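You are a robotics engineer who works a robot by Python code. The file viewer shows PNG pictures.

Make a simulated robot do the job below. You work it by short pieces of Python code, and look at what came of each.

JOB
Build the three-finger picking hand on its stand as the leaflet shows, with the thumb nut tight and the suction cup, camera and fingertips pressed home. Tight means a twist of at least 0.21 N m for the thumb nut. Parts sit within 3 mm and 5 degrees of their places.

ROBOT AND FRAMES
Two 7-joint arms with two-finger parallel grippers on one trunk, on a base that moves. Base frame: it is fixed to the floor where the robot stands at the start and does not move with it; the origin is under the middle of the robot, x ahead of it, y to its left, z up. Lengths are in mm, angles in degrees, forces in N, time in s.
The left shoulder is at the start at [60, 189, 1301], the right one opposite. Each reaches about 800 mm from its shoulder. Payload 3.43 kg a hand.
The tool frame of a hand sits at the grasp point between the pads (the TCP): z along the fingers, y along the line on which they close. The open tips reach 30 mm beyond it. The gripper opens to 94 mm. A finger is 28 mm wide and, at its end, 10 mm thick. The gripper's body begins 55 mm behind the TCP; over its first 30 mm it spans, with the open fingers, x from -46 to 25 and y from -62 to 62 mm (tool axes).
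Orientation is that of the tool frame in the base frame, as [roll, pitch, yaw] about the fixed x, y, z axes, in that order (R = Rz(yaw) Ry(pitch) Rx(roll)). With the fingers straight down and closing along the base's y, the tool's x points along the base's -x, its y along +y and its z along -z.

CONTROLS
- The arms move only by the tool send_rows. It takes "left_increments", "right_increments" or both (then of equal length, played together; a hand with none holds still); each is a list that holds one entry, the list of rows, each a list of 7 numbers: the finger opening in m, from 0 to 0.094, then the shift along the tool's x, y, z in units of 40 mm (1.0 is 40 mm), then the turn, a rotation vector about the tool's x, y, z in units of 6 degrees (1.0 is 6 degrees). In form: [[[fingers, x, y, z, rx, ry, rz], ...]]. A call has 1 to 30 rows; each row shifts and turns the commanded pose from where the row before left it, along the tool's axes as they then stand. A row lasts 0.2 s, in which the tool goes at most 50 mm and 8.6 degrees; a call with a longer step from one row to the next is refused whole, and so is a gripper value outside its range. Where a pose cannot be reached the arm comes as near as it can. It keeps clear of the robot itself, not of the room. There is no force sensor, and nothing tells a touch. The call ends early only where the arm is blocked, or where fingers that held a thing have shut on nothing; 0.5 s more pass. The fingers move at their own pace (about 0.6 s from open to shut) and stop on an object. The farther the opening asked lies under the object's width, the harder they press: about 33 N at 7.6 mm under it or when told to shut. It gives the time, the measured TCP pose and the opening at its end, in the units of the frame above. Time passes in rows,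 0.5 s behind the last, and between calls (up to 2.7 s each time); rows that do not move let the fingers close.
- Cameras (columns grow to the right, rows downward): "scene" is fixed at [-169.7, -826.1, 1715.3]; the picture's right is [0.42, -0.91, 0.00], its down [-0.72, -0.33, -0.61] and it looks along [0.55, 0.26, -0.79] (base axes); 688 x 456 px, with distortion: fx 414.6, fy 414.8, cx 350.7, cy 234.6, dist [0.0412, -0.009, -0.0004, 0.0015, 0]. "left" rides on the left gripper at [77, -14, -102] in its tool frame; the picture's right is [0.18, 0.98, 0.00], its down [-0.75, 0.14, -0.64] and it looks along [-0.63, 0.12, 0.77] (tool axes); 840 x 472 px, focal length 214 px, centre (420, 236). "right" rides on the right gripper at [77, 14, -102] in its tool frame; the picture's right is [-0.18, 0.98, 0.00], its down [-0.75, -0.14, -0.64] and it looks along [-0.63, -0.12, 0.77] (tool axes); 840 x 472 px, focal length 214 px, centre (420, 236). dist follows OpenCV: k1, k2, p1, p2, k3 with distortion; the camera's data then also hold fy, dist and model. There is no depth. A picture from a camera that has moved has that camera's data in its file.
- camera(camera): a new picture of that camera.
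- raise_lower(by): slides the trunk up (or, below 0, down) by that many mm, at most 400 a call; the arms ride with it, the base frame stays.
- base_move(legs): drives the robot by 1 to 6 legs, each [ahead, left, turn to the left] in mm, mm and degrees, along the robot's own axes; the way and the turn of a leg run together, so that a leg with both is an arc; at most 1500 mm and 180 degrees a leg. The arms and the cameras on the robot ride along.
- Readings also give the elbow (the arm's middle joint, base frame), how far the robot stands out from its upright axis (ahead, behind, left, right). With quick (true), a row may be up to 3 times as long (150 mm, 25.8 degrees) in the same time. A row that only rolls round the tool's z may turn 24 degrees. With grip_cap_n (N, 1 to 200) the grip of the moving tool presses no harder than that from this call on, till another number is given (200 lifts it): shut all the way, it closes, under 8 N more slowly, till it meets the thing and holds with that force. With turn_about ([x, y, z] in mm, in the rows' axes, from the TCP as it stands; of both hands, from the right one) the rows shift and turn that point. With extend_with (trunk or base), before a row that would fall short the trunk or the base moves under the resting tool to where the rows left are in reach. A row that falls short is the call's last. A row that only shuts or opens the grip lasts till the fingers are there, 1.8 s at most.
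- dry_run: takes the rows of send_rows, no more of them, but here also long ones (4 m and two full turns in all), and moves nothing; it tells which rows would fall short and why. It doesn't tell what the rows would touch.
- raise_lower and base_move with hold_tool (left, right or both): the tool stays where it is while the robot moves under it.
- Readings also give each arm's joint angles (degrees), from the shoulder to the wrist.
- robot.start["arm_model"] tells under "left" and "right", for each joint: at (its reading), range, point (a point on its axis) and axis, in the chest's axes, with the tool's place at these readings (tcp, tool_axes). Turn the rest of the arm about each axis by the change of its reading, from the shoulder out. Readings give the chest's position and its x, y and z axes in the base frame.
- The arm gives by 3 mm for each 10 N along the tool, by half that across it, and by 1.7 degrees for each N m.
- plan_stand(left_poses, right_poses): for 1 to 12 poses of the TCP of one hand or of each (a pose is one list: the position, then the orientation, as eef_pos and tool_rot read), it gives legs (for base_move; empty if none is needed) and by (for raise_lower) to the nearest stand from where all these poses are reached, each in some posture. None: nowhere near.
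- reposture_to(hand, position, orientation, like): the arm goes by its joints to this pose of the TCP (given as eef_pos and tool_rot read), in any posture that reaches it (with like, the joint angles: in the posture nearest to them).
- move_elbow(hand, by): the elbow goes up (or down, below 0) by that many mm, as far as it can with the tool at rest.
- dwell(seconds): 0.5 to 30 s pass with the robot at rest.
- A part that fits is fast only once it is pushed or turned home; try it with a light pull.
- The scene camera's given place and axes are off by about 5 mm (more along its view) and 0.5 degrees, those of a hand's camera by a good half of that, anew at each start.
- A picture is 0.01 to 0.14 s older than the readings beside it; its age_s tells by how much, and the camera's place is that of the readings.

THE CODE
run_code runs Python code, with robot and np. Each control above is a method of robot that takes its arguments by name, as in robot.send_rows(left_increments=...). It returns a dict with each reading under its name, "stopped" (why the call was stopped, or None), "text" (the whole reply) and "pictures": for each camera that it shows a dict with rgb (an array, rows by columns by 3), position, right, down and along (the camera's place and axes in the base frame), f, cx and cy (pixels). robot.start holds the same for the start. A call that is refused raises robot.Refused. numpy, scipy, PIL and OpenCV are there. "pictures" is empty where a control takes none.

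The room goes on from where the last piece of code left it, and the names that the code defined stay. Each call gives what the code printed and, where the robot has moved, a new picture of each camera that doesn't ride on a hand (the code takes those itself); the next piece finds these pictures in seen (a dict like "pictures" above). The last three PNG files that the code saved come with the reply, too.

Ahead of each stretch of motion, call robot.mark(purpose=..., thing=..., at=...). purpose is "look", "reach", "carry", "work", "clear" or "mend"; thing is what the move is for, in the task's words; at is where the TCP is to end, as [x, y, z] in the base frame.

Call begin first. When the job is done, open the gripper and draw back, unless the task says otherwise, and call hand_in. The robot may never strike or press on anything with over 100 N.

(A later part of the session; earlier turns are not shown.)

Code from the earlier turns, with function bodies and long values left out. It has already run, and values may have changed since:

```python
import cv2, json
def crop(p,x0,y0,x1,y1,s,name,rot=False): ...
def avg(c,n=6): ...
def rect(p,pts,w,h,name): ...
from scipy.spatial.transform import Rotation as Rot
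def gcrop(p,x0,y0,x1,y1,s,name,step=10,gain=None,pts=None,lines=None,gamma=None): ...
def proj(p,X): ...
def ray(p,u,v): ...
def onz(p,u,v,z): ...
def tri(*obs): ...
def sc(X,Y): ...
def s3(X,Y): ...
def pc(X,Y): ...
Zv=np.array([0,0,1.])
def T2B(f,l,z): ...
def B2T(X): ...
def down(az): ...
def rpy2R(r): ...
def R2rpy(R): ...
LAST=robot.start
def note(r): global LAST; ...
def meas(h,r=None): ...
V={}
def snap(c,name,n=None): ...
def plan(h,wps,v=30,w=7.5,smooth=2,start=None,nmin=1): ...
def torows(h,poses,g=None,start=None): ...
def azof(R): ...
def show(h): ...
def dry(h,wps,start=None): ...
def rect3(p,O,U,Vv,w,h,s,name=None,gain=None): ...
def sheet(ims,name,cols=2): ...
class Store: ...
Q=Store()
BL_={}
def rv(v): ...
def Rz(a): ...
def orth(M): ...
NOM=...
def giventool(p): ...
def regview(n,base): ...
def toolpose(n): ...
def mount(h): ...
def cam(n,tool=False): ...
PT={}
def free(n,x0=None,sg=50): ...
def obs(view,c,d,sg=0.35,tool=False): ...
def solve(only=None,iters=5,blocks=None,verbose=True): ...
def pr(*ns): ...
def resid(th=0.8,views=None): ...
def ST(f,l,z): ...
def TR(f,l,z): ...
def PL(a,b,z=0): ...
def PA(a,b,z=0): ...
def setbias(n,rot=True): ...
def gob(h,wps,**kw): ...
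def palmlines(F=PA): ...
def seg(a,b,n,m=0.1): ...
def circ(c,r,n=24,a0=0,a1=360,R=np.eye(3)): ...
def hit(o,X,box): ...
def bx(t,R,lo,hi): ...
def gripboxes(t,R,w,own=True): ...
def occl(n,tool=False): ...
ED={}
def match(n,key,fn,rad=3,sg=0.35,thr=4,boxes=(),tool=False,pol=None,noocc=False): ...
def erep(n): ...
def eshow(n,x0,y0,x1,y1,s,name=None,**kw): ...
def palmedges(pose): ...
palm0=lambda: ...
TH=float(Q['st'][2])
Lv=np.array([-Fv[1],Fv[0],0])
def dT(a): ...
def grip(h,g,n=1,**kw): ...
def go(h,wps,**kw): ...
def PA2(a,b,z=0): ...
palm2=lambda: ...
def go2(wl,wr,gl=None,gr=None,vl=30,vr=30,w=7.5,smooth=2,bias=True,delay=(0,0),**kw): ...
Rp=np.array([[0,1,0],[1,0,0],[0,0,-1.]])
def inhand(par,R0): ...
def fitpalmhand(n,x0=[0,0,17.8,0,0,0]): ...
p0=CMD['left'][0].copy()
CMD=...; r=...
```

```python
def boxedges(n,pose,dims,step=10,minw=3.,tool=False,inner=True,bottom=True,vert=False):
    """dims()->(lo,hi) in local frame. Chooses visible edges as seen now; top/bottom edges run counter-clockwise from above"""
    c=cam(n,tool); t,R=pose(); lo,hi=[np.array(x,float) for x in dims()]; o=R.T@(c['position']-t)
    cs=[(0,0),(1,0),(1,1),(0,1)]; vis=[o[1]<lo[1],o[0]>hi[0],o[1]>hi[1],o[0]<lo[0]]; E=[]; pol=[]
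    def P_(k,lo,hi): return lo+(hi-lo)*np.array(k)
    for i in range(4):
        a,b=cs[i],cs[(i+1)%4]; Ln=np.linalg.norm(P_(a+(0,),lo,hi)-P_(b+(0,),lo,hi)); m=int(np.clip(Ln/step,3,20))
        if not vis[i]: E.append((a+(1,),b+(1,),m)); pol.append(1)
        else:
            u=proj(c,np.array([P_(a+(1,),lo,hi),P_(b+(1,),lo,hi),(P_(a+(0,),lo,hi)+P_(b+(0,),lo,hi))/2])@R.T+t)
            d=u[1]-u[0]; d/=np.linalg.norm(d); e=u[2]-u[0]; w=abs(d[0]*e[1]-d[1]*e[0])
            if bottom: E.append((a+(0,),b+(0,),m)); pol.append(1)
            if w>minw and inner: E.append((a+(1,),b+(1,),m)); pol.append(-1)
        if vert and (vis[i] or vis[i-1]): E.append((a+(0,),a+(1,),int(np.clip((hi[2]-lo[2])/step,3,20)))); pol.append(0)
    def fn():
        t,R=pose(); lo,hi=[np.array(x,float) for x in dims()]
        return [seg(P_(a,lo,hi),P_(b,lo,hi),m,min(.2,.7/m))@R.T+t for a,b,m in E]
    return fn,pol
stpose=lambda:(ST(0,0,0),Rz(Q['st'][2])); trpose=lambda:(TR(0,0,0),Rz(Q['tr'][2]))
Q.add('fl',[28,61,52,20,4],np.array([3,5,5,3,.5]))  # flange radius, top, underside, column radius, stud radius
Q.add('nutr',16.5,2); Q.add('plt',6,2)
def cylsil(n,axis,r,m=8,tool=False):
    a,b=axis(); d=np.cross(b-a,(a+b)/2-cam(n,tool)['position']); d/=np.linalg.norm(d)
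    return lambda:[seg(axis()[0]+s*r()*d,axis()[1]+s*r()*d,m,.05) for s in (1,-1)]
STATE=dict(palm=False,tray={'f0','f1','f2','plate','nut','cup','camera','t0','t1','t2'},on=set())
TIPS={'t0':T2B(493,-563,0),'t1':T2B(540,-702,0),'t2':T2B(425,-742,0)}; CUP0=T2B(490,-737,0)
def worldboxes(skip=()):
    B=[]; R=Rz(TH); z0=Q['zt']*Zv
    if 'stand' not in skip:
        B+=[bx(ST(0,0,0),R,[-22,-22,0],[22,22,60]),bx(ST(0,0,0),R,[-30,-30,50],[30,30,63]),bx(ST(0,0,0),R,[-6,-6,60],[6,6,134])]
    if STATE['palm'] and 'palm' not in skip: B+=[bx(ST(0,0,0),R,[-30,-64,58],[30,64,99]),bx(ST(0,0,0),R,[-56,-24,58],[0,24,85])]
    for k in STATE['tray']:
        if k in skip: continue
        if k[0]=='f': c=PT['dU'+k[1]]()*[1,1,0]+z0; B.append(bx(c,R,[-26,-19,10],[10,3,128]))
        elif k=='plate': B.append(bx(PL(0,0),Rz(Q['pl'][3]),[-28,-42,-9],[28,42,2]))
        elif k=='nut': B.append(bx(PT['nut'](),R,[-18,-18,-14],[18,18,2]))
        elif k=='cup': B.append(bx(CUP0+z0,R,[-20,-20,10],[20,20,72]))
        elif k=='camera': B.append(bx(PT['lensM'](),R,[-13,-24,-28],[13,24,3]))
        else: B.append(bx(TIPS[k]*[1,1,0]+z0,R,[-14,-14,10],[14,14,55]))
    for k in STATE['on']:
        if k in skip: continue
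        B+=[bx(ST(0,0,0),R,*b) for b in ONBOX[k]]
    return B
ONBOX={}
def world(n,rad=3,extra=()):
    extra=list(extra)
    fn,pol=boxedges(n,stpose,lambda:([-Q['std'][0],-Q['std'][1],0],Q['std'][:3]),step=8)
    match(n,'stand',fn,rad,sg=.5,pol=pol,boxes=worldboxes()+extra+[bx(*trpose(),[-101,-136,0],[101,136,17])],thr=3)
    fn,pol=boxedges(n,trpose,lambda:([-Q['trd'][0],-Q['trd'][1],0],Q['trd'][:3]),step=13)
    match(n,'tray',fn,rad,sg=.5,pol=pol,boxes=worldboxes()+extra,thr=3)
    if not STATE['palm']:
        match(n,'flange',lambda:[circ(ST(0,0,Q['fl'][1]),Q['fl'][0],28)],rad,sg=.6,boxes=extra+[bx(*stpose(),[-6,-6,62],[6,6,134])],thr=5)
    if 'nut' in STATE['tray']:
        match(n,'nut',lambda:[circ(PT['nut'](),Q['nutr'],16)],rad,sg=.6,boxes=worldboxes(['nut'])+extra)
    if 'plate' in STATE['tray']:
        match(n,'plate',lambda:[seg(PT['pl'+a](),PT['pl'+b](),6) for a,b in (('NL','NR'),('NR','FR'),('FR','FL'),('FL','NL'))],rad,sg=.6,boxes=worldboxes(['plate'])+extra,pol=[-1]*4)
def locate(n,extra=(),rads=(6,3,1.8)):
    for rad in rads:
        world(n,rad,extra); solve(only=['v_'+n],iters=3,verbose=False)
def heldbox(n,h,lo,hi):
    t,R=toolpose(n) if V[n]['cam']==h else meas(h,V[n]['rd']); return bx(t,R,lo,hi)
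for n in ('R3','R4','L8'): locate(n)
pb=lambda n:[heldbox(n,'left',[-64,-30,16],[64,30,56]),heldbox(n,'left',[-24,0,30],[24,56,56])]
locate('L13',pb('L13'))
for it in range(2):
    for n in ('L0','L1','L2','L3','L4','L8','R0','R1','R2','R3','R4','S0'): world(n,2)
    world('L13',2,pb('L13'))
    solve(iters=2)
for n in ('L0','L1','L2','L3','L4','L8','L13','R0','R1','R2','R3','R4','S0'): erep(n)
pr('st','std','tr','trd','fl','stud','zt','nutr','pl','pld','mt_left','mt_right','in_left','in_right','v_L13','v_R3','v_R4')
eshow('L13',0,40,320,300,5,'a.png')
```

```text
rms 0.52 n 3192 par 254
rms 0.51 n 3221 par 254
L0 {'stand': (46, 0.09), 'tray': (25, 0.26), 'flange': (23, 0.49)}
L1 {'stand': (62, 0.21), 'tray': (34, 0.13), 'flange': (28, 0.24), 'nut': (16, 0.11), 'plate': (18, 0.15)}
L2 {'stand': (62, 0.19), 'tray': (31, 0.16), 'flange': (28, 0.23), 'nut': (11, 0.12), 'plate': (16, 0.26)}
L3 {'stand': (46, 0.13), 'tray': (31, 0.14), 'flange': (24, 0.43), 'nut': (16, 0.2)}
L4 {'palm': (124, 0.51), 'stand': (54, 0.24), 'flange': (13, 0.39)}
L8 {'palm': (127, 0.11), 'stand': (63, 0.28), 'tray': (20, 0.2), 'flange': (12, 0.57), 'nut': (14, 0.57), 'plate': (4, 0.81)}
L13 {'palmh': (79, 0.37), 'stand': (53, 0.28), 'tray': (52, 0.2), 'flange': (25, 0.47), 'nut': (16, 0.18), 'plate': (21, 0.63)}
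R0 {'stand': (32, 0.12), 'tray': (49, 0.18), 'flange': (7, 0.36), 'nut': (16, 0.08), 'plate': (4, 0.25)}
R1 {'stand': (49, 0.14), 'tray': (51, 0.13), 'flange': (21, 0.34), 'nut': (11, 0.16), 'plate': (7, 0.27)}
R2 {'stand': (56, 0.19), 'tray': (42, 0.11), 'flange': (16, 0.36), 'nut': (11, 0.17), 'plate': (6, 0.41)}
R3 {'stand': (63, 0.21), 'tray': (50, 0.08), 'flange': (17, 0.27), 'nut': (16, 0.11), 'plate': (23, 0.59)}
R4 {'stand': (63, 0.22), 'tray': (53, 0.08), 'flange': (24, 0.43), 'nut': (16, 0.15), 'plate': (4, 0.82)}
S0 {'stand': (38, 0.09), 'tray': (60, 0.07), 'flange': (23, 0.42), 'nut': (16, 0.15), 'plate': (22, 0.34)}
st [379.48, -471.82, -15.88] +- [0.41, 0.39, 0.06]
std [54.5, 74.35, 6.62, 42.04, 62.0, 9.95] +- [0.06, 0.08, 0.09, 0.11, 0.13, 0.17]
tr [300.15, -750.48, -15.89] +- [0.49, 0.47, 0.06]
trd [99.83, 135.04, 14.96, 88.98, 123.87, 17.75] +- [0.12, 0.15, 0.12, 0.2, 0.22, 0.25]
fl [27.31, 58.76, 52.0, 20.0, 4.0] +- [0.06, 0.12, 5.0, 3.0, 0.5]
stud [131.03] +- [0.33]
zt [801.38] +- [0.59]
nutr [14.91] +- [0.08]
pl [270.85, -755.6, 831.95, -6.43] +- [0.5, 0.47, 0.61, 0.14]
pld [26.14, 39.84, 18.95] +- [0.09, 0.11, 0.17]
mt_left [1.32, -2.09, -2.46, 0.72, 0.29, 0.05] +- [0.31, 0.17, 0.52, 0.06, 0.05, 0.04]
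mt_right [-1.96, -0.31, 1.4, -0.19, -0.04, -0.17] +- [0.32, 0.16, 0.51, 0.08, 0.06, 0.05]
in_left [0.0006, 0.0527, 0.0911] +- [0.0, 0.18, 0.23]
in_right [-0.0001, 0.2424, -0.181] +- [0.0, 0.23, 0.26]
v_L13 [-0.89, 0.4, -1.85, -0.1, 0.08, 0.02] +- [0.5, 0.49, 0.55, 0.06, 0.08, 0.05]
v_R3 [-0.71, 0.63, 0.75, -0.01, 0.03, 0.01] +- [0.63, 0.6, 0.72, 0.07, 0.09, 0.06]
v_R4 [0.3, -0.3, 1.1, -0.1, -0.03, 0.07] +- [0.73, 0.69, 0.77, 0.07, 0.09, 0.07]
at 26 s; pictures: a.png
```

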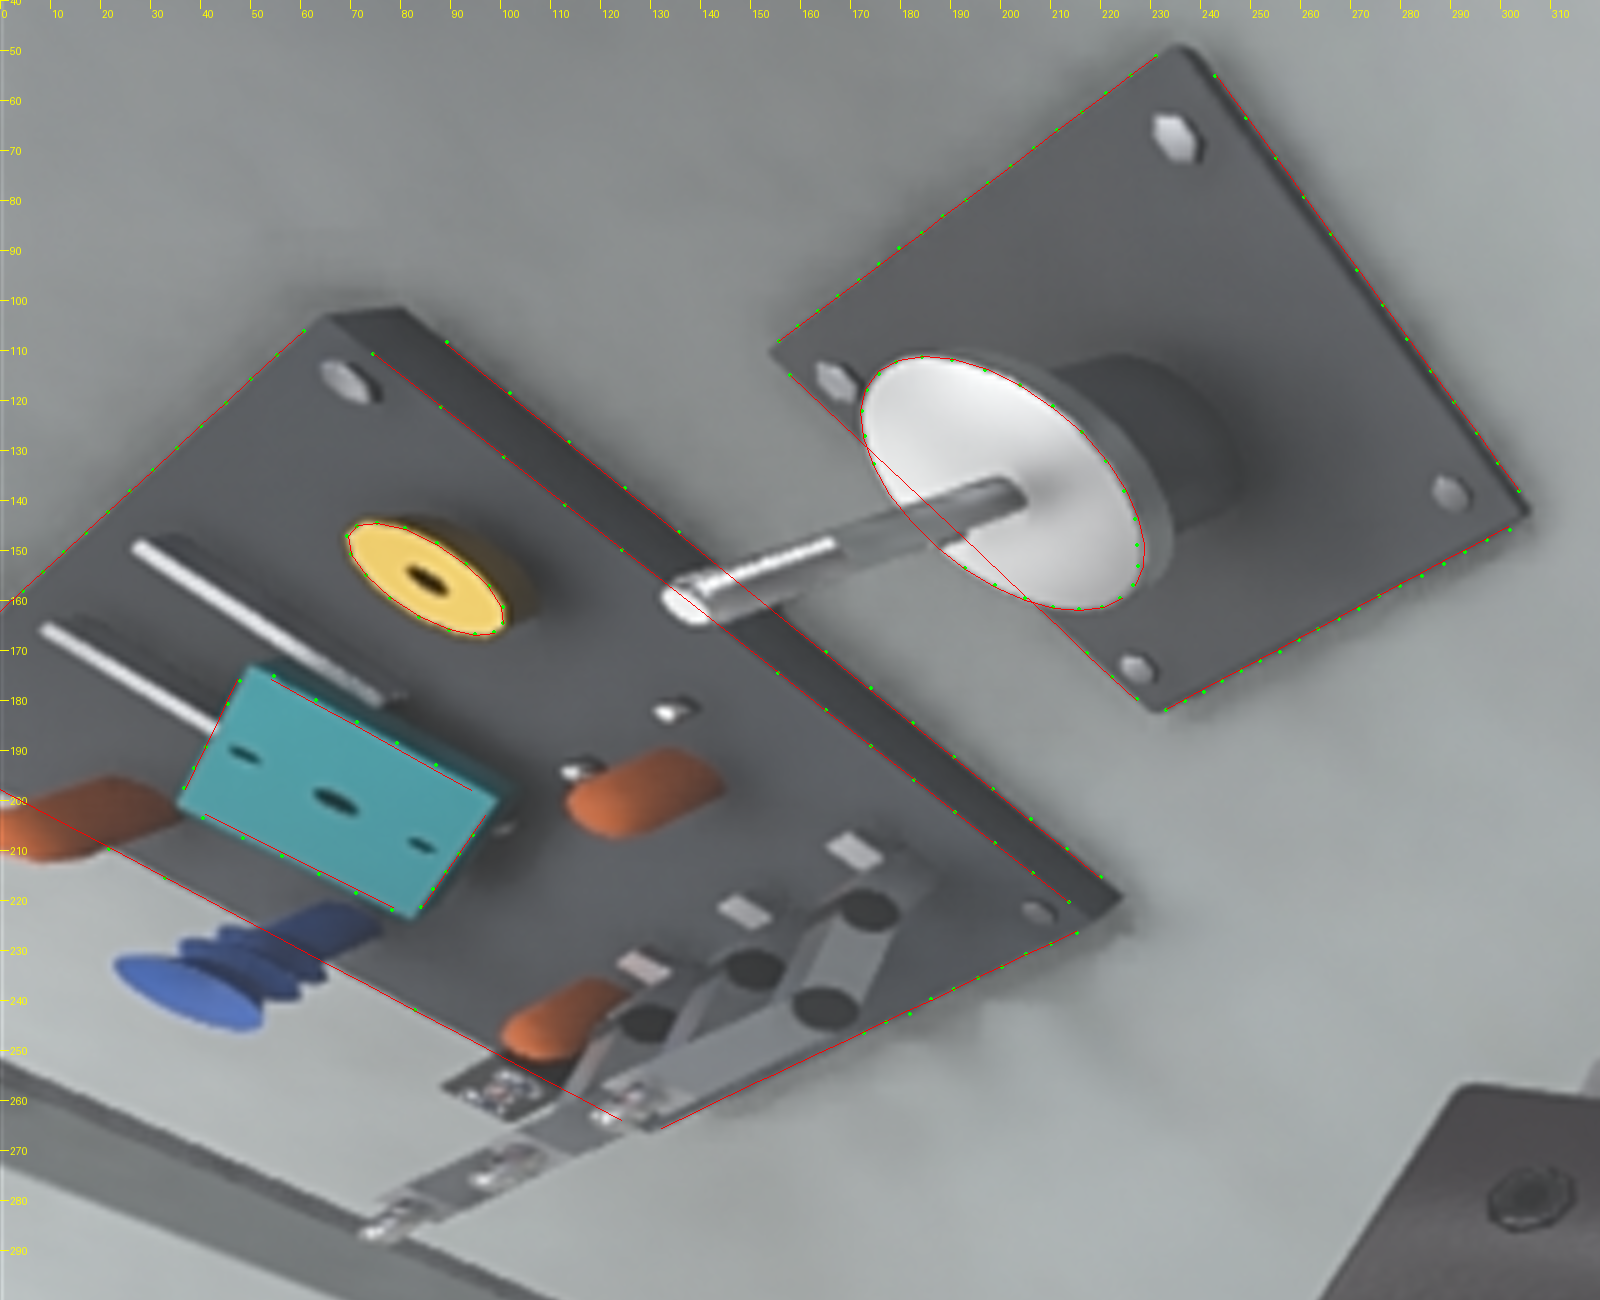

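```python
import re
_w=world
def world(n,rad=3,extra=()):
    _w(n,rad,extra)
    if 'plate' in STATE['tray']:
        match(n,'plate',lambda:[seg(PT['pl'+a](),PT['pl'+b](),6) for a,b in (('NL','NR'),('NR','FR'),('FR','FL'),('FL','NL'))],rad,sg=1.,boxes=worldboxes(['plate'])+list(extra))
obs('L13',(0,40,5),dict(stud=(683,606),nut=(427,581),plC=(336,801),plN=(244,755),plF=(422,846),sSNL=(1174,137),sSFL=(1449,493),sSFR=(1136,668),sSNR=(834,381),tSNL=(346,381),dL0=(870,909),dU0=(825,1009),dL1=(754,970),dL2=(650,1024)))
solve(iters=2); resid(.6,['L13'])
setbias('L13'); setbias('R4')
hov=ST(0,0,131+53.8+9)
robot.mark(purpose='carry',thing='palm of the picking hand',at=ST(0,0,113).tolist())
go2([(hov+[0,0,15],dT(270)),(hov,dT(270),10)],[(T2B(370,-790,1010),dT(190)),(T2B(450,-610,950),dT(198))],vl=25,vr=26)
L14=snap('left','L14'); regview('L14',3); R5=snap('right','R5'); regview('R5',3); S2=snap('scene','S2'); regview('S2',3)
gcrop(L14,0,0,840,472,2,'a.png',step=50); gcrop(R5,0,0,840,472,2,'b.png',step=50)
```

```text
rms 0.51 n 3249 par 254
L13  sSFL[0.4 0.7]
tool L13 [ 547.95 -285.92 1017.01] az 129.89 bias [-2.45  0.08  0.61] [-0.07 -0.01  0.09]
tool R4 [ -92.73 -904.62 1047.43] az 163.33 bias [-0.83  0.78 -1.87] [ 0.01  0.07 -0.17]
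left t 29.9 meas [ 380.3 -472.1  996.2] [-179.9, 0.3, -106.1] err [-1.6 -0.2  1.7] [ 0.19 -0.19 -0.05] w 56.1 J [-29.0, 32.3, 21.8, 100.3, -0.7, 25.5, 120.1] chest z 1230.3
right t 29.9 meas [ 267.3 -709.9  949.6] [-179.9, 0.1, -178.1] err [ 1.5  1.1 -2.3] [-0.09 -0.03 -0.31] w 27.7 J [13.1, 24.1, 39.0, 107.4, 0.3, 9.2, -31.8] chest z 1230.3
at 30 s; pictures: scene, a.png, b.png
```

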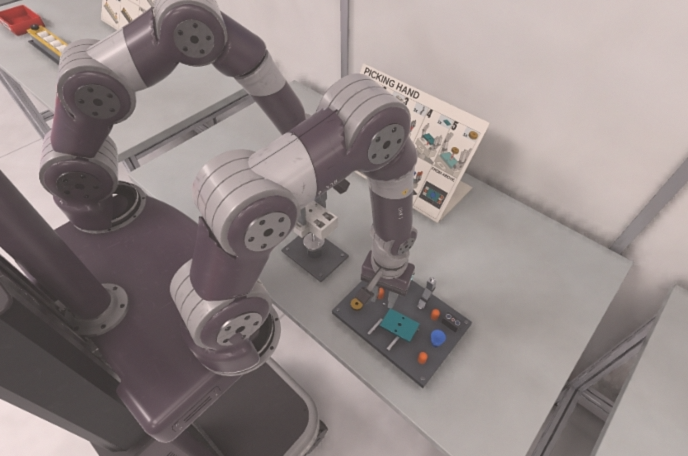

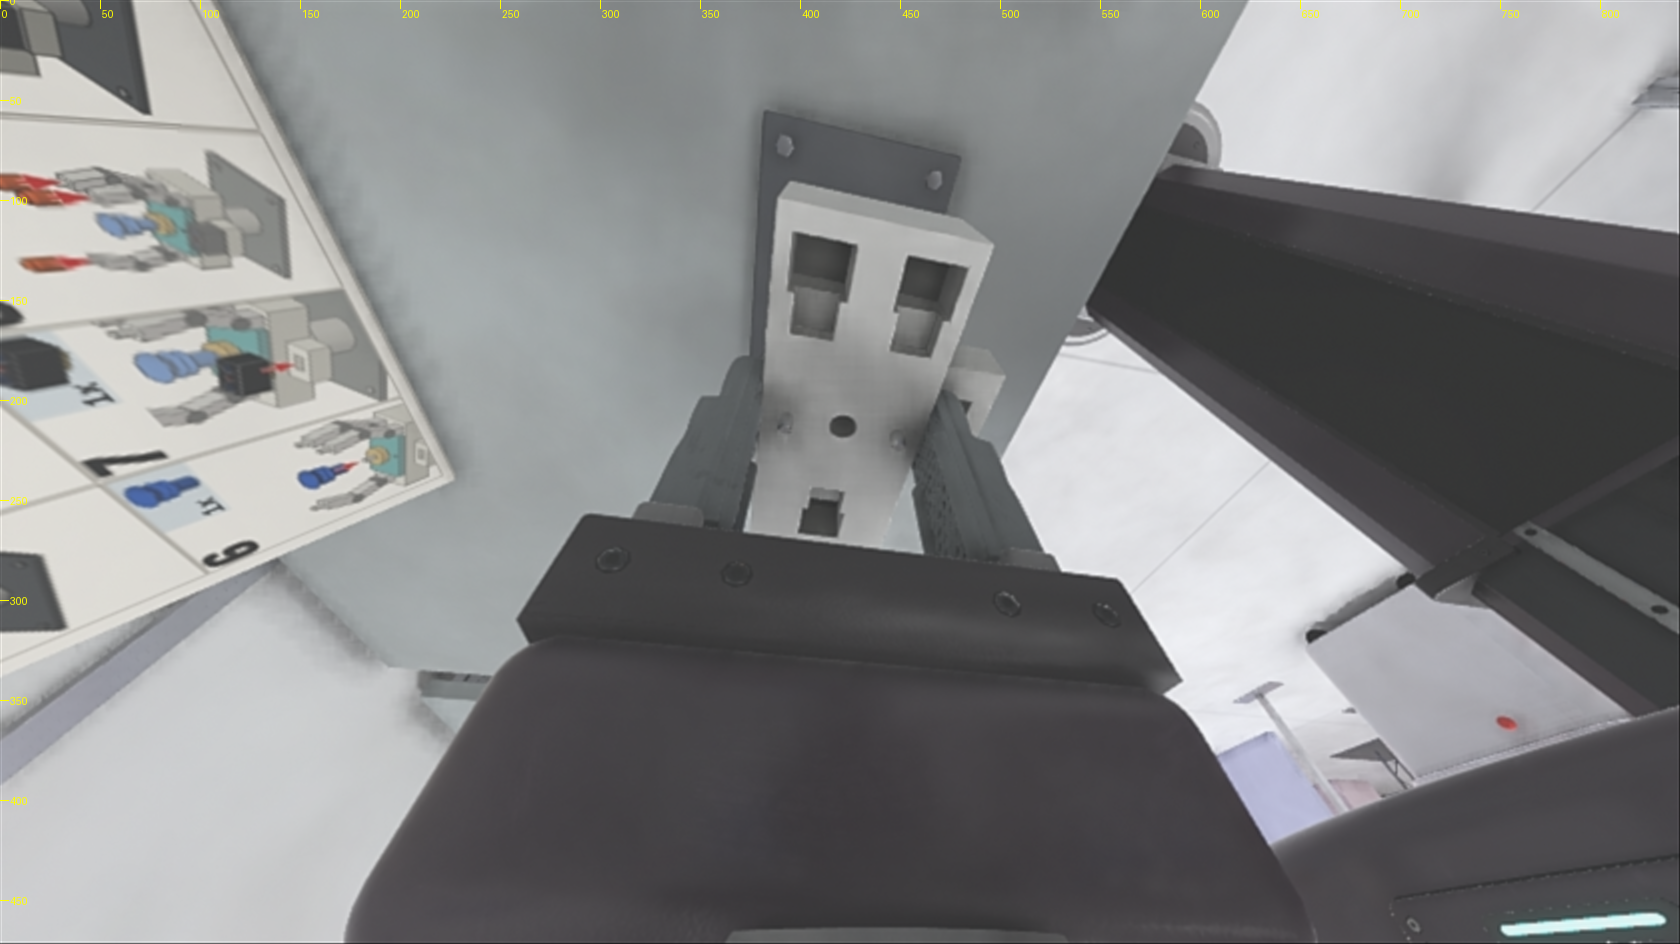

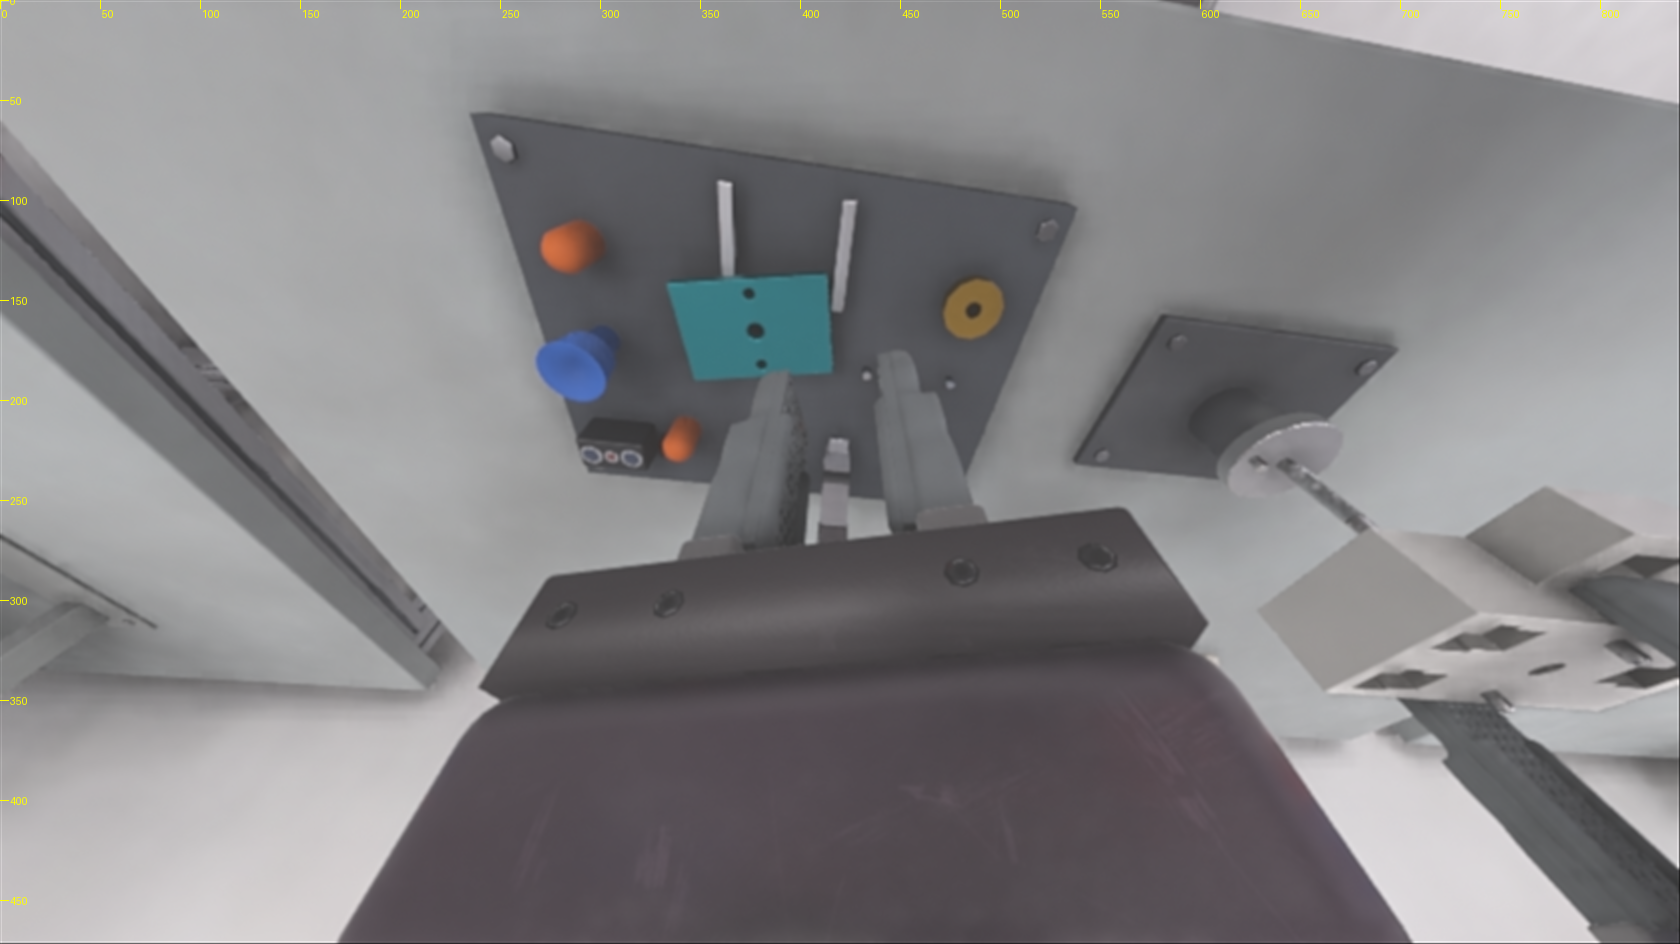

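```python
def compose(n,hp):
    def f():
        T,W=toolpose(n); t,R=hp(); return T+W@t,W@R
    return f
def palmbox(n,pose,rad,extra=(),tool=False,sg=.6):
    t,R=pose(); body=bx(t,R,[-27.5,-61.5,-35],[27.5,61.5,-.6]); led=bx(t,R,[0,-21.5,-35],[53.6,21.5,-14.8])
    fn,_=boxedges(n,pose,lambda:([-Q['pad'][0],-Q['pad'][1],-Q['pad'][2]],[Q['pad'][0],Q['pad'][1],0]),step=7,vert=True,tool=tool)
    match(n,'pbox',fn,rad,sg=sg,boxes=[led]+list(extra),tool=tool,thr=5)
    fn,_=boxedges(n,pose,lambda:([Q['pad'][0],-Q['ledge'][1],-Q['pad'][2]],Q['ledge']),step=7,vert=True,tool=tool)
    match(n,'lbox',fn,rad,sg=sg,boxes=[bx(t,R,[-28.6,-61.5,-36],[28.6,61.5,-.6])]+list(extra),tool=tool,thr=5)
def rel(t,R):
    T,W=stpose(); return W.T@(t-T),W.T@R
obs('R5',(0,0,2),dict(tSNR=(502.5,148),tSNL=(1047.5,230),nut=(973.5,309.5),plC=(755.5,330),plN=(748.5,293),plF=(761,363.5),lensR=(591,455),lensM=(611.5,456),lensL=(632,457.5),sSNR=(1178.5,342),sSNL=(1367,368),sSFR=(1102,456)),.5)
obs('L14',(0,0,2),dict(sSFR=(784.5,146),sSNR=(934.5,180),leafBL=(455,479)),.5)
fitpalmhand('L14')
locate('R5',pb('R5')); locate('L14',pb('L14')); world('S2',2,pb('S2'))
pw=compose('L14',inhand('h_L14',Rp))
for rad in (6,3,2):
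    palmbox('R5',pw,rad); match('R5','palm',lambda:palmedges(pw)()[5:],rad,sg=.6)
    solve(only=['v_L14','v_R5','h_L14'],iters=3,verbose=False)
palmbox('L14',inhand('h_L14',Rp),2,tool=True)
solve(iters=3)
erep('R5'); erep('L14'); pr('h_L14','v_L14','v_R5','pad','ledge','fl','st')
t,R=rel(*pw()); print('top',t,'bottom hole',t-R[:,2]*Q['pad'][2],'rot',np.degrees(Rot.from_matrix(R@Rz(180).T).as_rotvec()))
eshow('R5',520,140,840,380,5,'a.png',lines=cylsil('R5',lambda:(ST(0,0,59),ST(0,0,131)),lambda:4)())
eshow('L14',340,40,520,280,5,'b.png')
```

```text
L14 {'palmh': (80, 0.23)}
h_L14 [0.14, 0.09, 18.04, 0.28, 0.24, -0.02] +- [0.08, 0.07, 0.19, 0.32, 0.27, 0.09]
rms 0.5 n 3759 par 272
R5 {'stand': (61, 0.17), 'tray': (37, 0.11), 'flange': (20, 0.27), 'nut': (16, 0.12), 'plate': (21, 0.49), 'pbox': (13, 0.27), 'lbox': (10, 0.51), 'palm': (8, 0.23)}
L14 {'palmh': (80, 0.23), 'stand': (32, 0.23), 'pbox': (42, 0.32), 'lbox': (9, 0.22)}
h_L14 [0.34, 0.0, 17.72, 0.18, 0.34, -0.02] +- [0.25, 0.1, 0.52, 0.19, 0.13, 0.09]
v_L14 [-0.01, 0.93, -0.4, 0.15, 0.07, 0.01] +- [0.45, 0.53, 0.35, 0.09, 0.08, 0.08]
v_R5 [-0.58, -0.54, 2.09, -0.02, -0.01, 0.0] +- [0.44, 0.42, 0.35, 0.06, 0.08, 0.06]
pad [27.94, 61.79, 35.78] +- [0.06, 0.12, 0.21]
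ledge [53.89, 21.72, -13.98] +- [0.12, 0.14, 0.15]
fl [27.33, 58.72, 52.0, 20.0, 4.0] +- [0.06, 0.11, 5.0, 3.0, 0.5]
st [379.71, -471.88, -15.87] +- [0.37, 0.34, 0.05]
top [ -0.47   0.47 177.12] bottom hole [ -0.3    0.55 141.34] rot [ 0.12 -0.27 -0.18]
at 30 s; pictures: a.png, b.png
```

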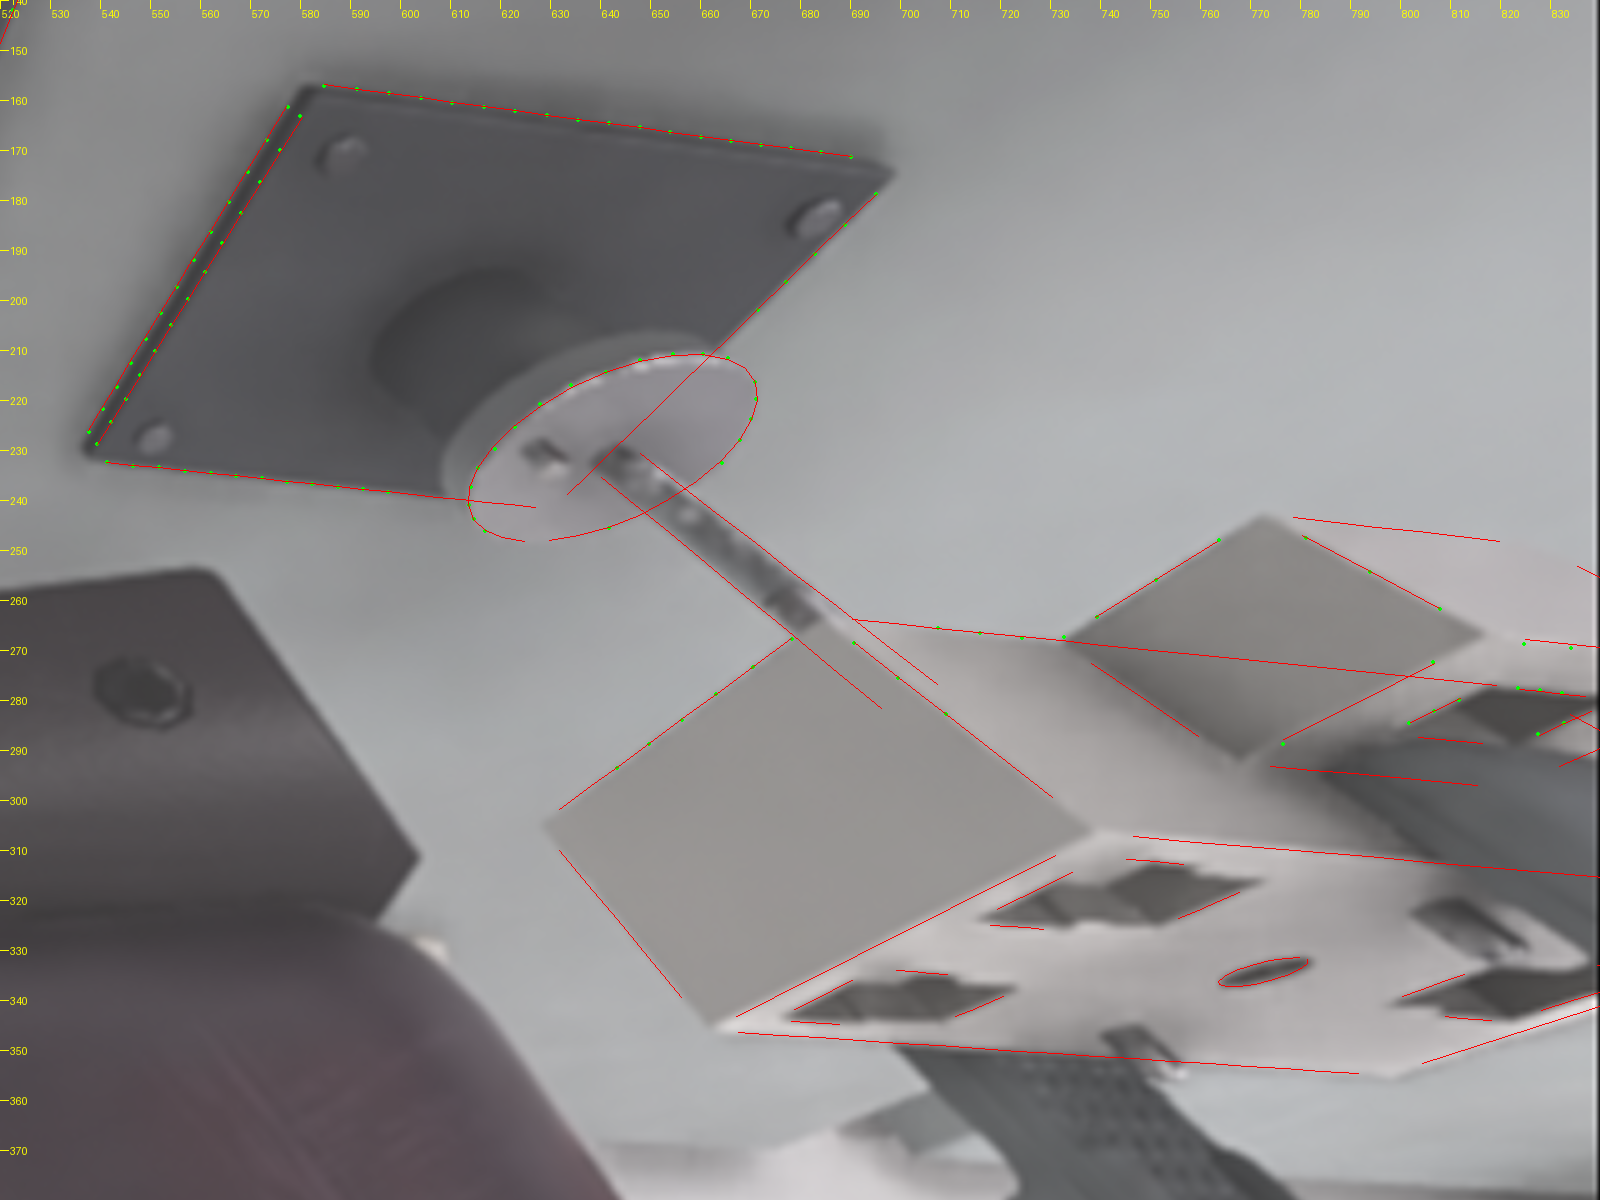

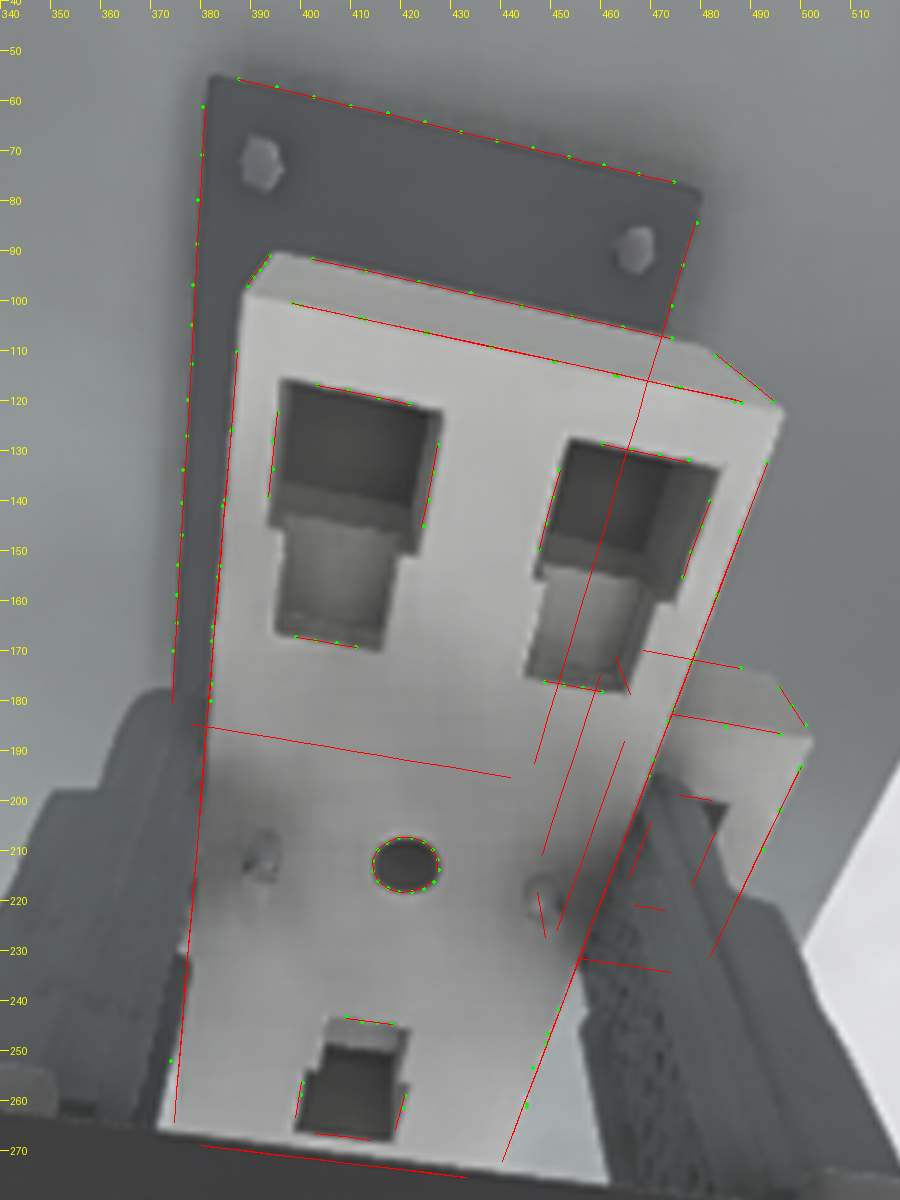

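```python
MASK={}
for h,pl in dict(left=[(294,257),(560,289),(591,340),(583,346),(600,357),(657,460),(657,472),(172,472),(175,458),(250,335),(265,322),(258,308)],right=[(275,287),(563,253),(604,311),(595,323),(615,338),(705,470),(705,472),(168,472),(235,360),(248,350),(239,343)]).items():
    m=np.zeros((472,840),np.uint8); cv2.fillPoly(m,[np.array(pl,np.int32)],1); MASK[h]=cv2.dilate(m,np.ones((7,7),np.uint8))
_hit=hit
def hit(o,X,box):
    if isinstance(box[0],str):
        uv=np.round(proj(box[1],X)).astype(int); return MASK[box[0]][np.clip(uv[:,1],0,471),np.clip(uv[:,0],0,839)]>0
    return _hit(o,X,box)
def gripboxes(t,R,w,own=True):
    w=w/2; B=[]; m=0 if own else 1.5
    for s in (1,-1):
        for lo,hi in (([-15,w-.7,0],[15,w+12,31]),([-15,w-2.7,-55],[15,w+20,12]),([-16,w,-70],[16,w+27,-36])):
            lo=list(np.array(lo)-m); hi=list(np.array(hi)+m)
            if s<0: lo[1],hi[1]=-hi[1],-lo[1]
            B.append(bx(t,R,lo,hi))
    if not own: B+=[bx(t,R,[-47,-50,-90],[26,50,-53]),bx(t,R,[-50,-56,-400],[42,56,-82]),bx(t,R,[40,-35,-150],[105,35,-85])]
    return B
def occl(n,tool=False):
    p=V[n]; rd=p['rd']; B=[] if p['cam']=='scene' else [(p['cam'],cam(n,tool))]
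    if tool: return B+gripboxes(np.zeros(3),np.eye(3),rd[p['cam']+'_gripper_width'])
    for h in NOM:
        t,R=toolpose(n) if h==p['cam'] else meas(h,rd)
        B+=gripboxes(t,R,rd[h+'_gripper_width'],h==p['cam'])
    return B
def drop(n):
    for k in [k for k in BL_ if k[1]==n]: BL_.pop(k)
    for k in [k for k in ED if k[0]==n]: ED.pop(k)
drop('S2')
for rad in (2.5,2):
    palmbox('R5',pw,rad); match('R5','palm',lambda:palmedges(pw)()[5:],rad,sg=.6); world('R5',2,pb('R5')); world('L14',2,pb('L14'))
    solve(iters=2)
erep('R5'); erep('L14'); pr('h_L14','v_L14','v_R5','pad','ledge','fl','st')
t,R=rel(*pw()); print('top',t,'bottom hole',t-R[:,2]*Q['pad'][2],'rot',np.degrees(Rot.from_matrix(R@Rz(180).T).as_rotvec()))
BLp=PT['leafBL'](); TLp,_=tri((cam('S0'),*s3(1091,190)[1:]),(cam('R1'),748.5,394.5),(cam('R3'),805,430)); print(TLp,_)
dn=(BLp-TLp)/np.linalg.norm(BLp-TLp)
rect3(cam('L14'),TLp+150*dn,-Lv,dn,290,140,6,'a.png')
gcrop(cam('R5'),225,45,545,285,5,'b.png')
```

```text
rms 0.51 n 3715 par 272
rms 0.51 n 3717 par 272
R5 {'stand': (61, 0.17), 'tray': (36, 0.1), 'flange': (20, 0.27), 'nut': (16, 0.13), 'plate': (22, 0.49), 'pbox': (49, 0.31), 'lbox': (11, 0.54), 'palm': (59, 0.29)}
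L14 {'palmh': (80, 0.23), 'stand': (33, 0.22), 'pbox': (42, 0.34), 'lbox': (9, 0.23)}
h_L14 [0.33, 0.03, 17.71, 0.23, 0.23, -0.05] +- [0.25, 0.1, 0.5, 0.13, 0.1, 0.08]
v_L14 [-0.08, 0.91, -0.36, 0.16, 0.05, 0.05] +- [0.44, 0.51, 0.33, 0.08, 0.08, 0.07]
v_R5 [-0.52, -0.52, 2.2, -0.02, 0.01, -0.0] +- [0.44, 0.41, 0.35, 0.06, 0.08, 0.05]
pad [27.94, 61.79, 35.66] +- [0.05, 0.11, 0.14]
ledge [53.83, 21.76, -13.89] +- [0.11, 0.14, 0.11]
fl [27.33, 58.7, 52.0, 20.0, 4.0] +- [0.06, 0.11, 5.0, 3.0, 0.5]
st [379.77, -471.86, -15.87] +- [0.37, 0.34, 0.05]
top [ -0.61   0.41 177.12] bottom hole [ -0.4    0.57 141.46] rot [ 0.25 -0.33 -0.11]
[ 882.7 -377.3 1067.1] [[-0.3, 0.1], [0.2, 0.3], [-0.7, -0.3]]
at 30 s; pictures: a.png, b.png
```

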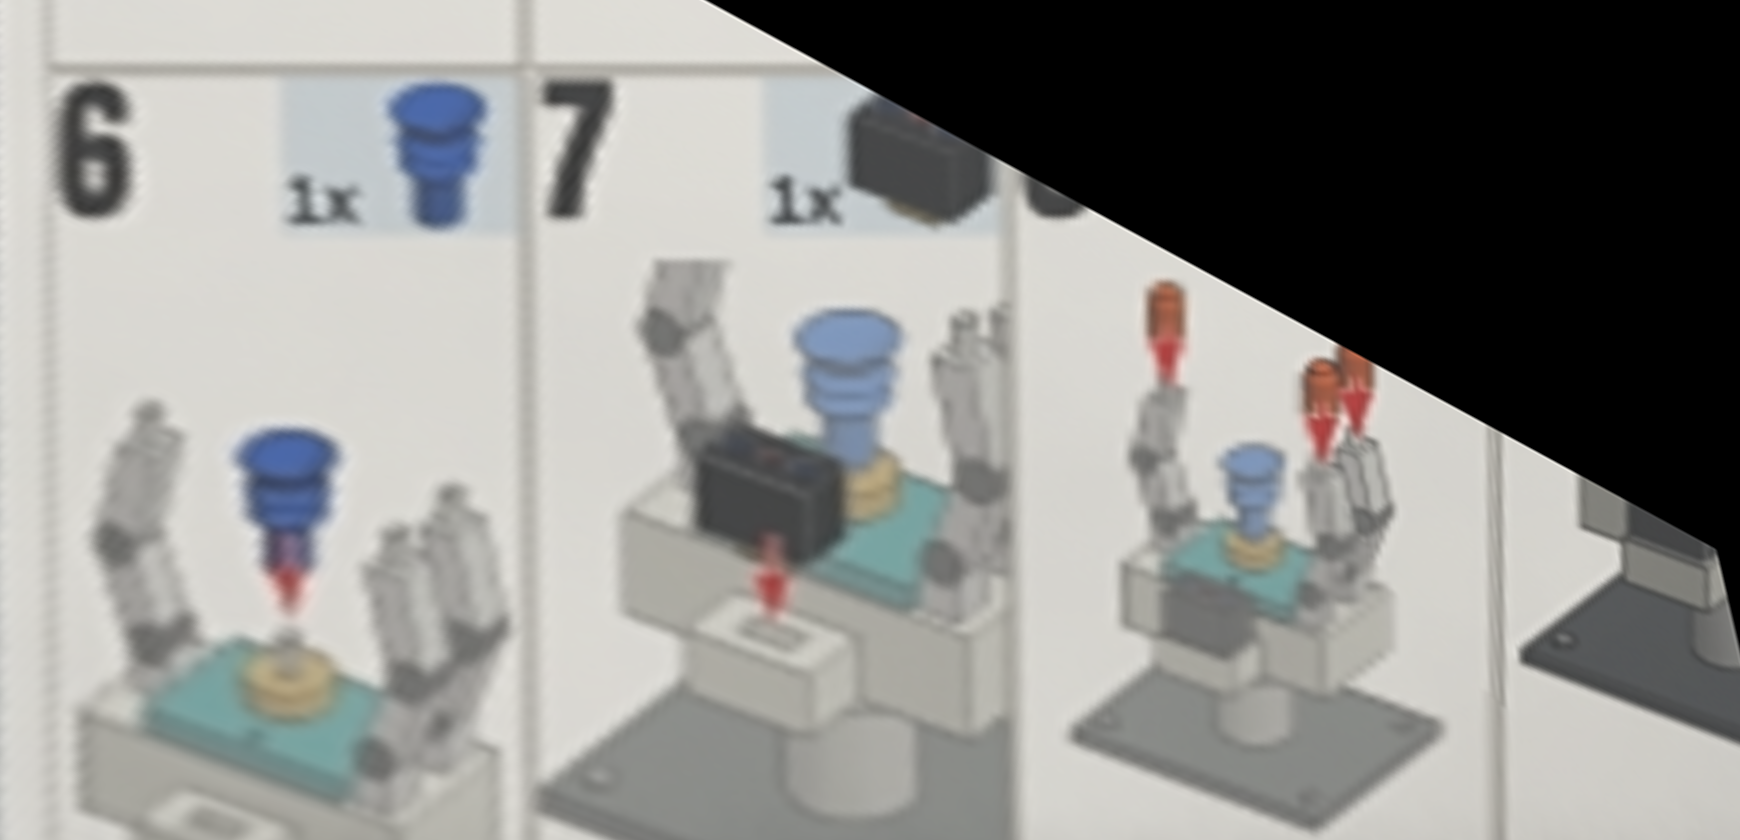

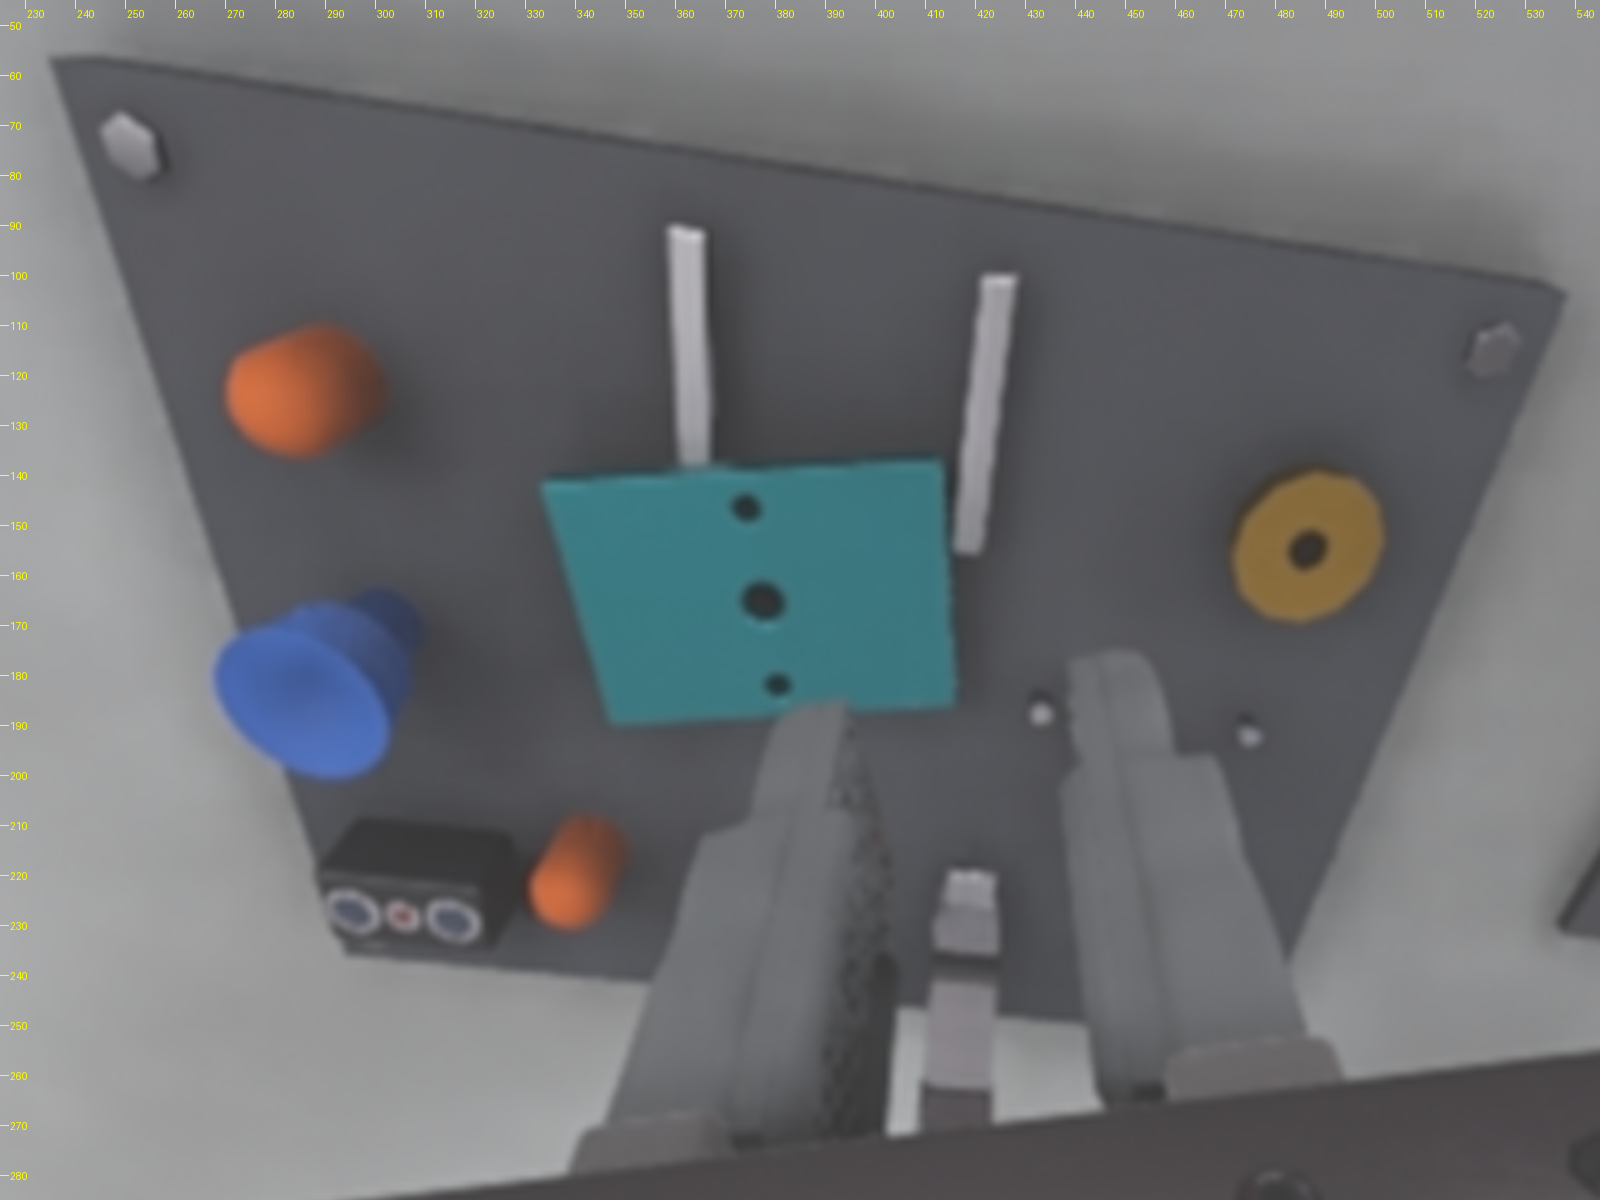

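```python
CNT={'left':14,'right':5,'scene':2}
def look(h):
    CNT[h]+=1; n=h[0].upper()+str(CNT[h]); snap(h,n); regview(n,3); V[n]['cmd']=CMD.get(h); return n
def towards(h,now,goal):
    t,R=now; g,G=goal; c,C=CMD[h]; D=G@R.T
    return g+D@(c-t),D@C
def rvec(R): return np.degrees(Rot.from_matrix(R).as_rotvec())
def seepalm(hp='h_L14'):
    global nl,nr
    nl=look('left'); nr=look('right'); Q.add('h_'+nl,Q[hp],np.array([.5,.5,.5,.5,.5,.5]))
    ih=inhand('h_'+nl,Rp); pw=compose(nl,ih)
    locate(nr,pb(nr)); locate(nl,pb(nl))
    for rad in (4,2.5,2):
        match(nl,'palmh',palmedges(ih),min(rad,2.5),sg=.5,tool=True); palmbox(nl,ih,2,tool=True)
        palmbox(nr,pw,rad); match(nr,'palm',lambda:palmedges(pw)()[5:],rad,sg=.6)
        solve(only=['v_'+nl,'v_'+nr,'h_'+nl],iters=3,verbose=False)
    erep(nl); erep(nr); pr('h_'+nl); setbias(nl)
    T,W=pw(); t,R=rel(T,W); print('top',t,'bottom hole',t-R[:,2]*Q['pad'][2],'rot',rvec(R@Rz(180).T))
    return T-W[:,2]*Q['pad'][2],W
TH=float(Q['st'][2]); Fv=np.array([np.cos(np.radians(TH)),np.sin(np.radians(TH)),0]); Lv=np.array([-Fv[1],Fv[0],0])
setbias('L14')
T,W=pw(); now=(T-W[:,2]*Q['pad'][2],W)
go('left',[towards('left',now,(ST(0,0,133),Rz(TH+180)))],v=4)
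now=seepalm()
```

```text
tool L14 [ 379.34 -471.12  996.06] az -106.03 bias [-2.58  0.8   1.51] [ 0.36 -0.25  0.02]
left t 31.0 meas [ 381.3 -472.   986.5] [179.7, -0.1, -106.2] err [-1.2  0.4  0.4] [ 0.07 -0.09 -0.26] w 56.1 J [-28.7, 33.7, 22.1, 99.4, 0.3, 25.0, 118.8] chest z 1230.3
L15 {'stand': (31, 0.2), 'palmh': (83, 0.23), 'pbox': (40, 0.38), 'lbox': (8, 0.25)}
R6 {'stand': (61, 0.17), 'tray': (36, 0.1), 'flange': (20, 0.32), 'nut': (16, 0.14), 'plate': (22, 0.49), 'pbox': (50, 0.29), 'lbox': (14, 0.56), 'palm': (63, 0.34)}
h_L15 [0.33, 0.03, 17.69, 0.35, 0.17, -0.04] +- [0.05, 0.05, 0.14, 0.11, 0.09, 0.06]
tool L15 [ 380.63 -471.6   987.52] az -106.08 bias [-1.87  0.83  1.45] [ 0.31 -0.05 -0.14]
top [  0.6    0.19 168.6 ] bottom hole [  0.56   0.16 132.94] rot [-0.05  0.06 -0.17]
at 31 s; pictures: scene
```

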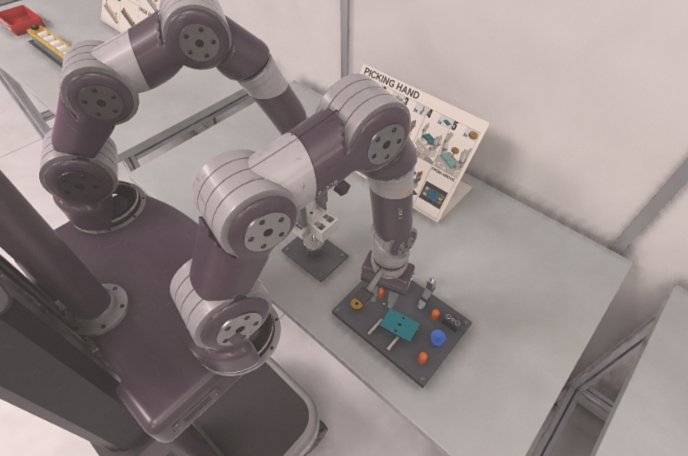

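```python
go('left',[towards('left',now,(ST(0.05,0,132),Rz(TH+180)))+(1.2,),towards('left',now,(ST(0.05,0,126),Rz(TH+180)))],v=2.2)
now=seepalm()
```

```text
left t 32.3 meas [ 381.3 -470.9  979.6] [179.6, 0.2, -105.6] err [-0.6  1.6  0.5] [ 0.35 -0.    0.17] w 56.1 J [-28.8, 34.7, 22.5, 98.9, 0.3, 24.2, 119.4] chest z 1230.3
L16 {'stand': (31, 0.14), 'palmh': (83, 0.22), 'pbox': (40, 0.36), 'lbox': (7, 0.28)}
R7 {'stand': (61, 0.17), 'tray': (36, 0.1), 'flange': (21, 0.46), 'nut': (16, 0.11), 'plate': (22, 0.48), 'pbox': (49, 0.26), 'lbox': (14, 0.48), 'palm': (64, 0.39)}
h_L16 [0.33, 0.04, 17.69, 0.38, 0.16, -0.05] +- [0.05, 0.05, 0.14, 0.11, 0.09, 0.06]
tool L16 [ 380.4  -471.6   980.32] az -105.6 bias [-1.5   0.87  1.19] [0.37 0.05 0.17]
top [  0.35   0.16 161.4 ] bottom hole [  0.31   0.18 125.74] rot [0.04 0.08 0.31]
at 32 s; pictures: scene
```

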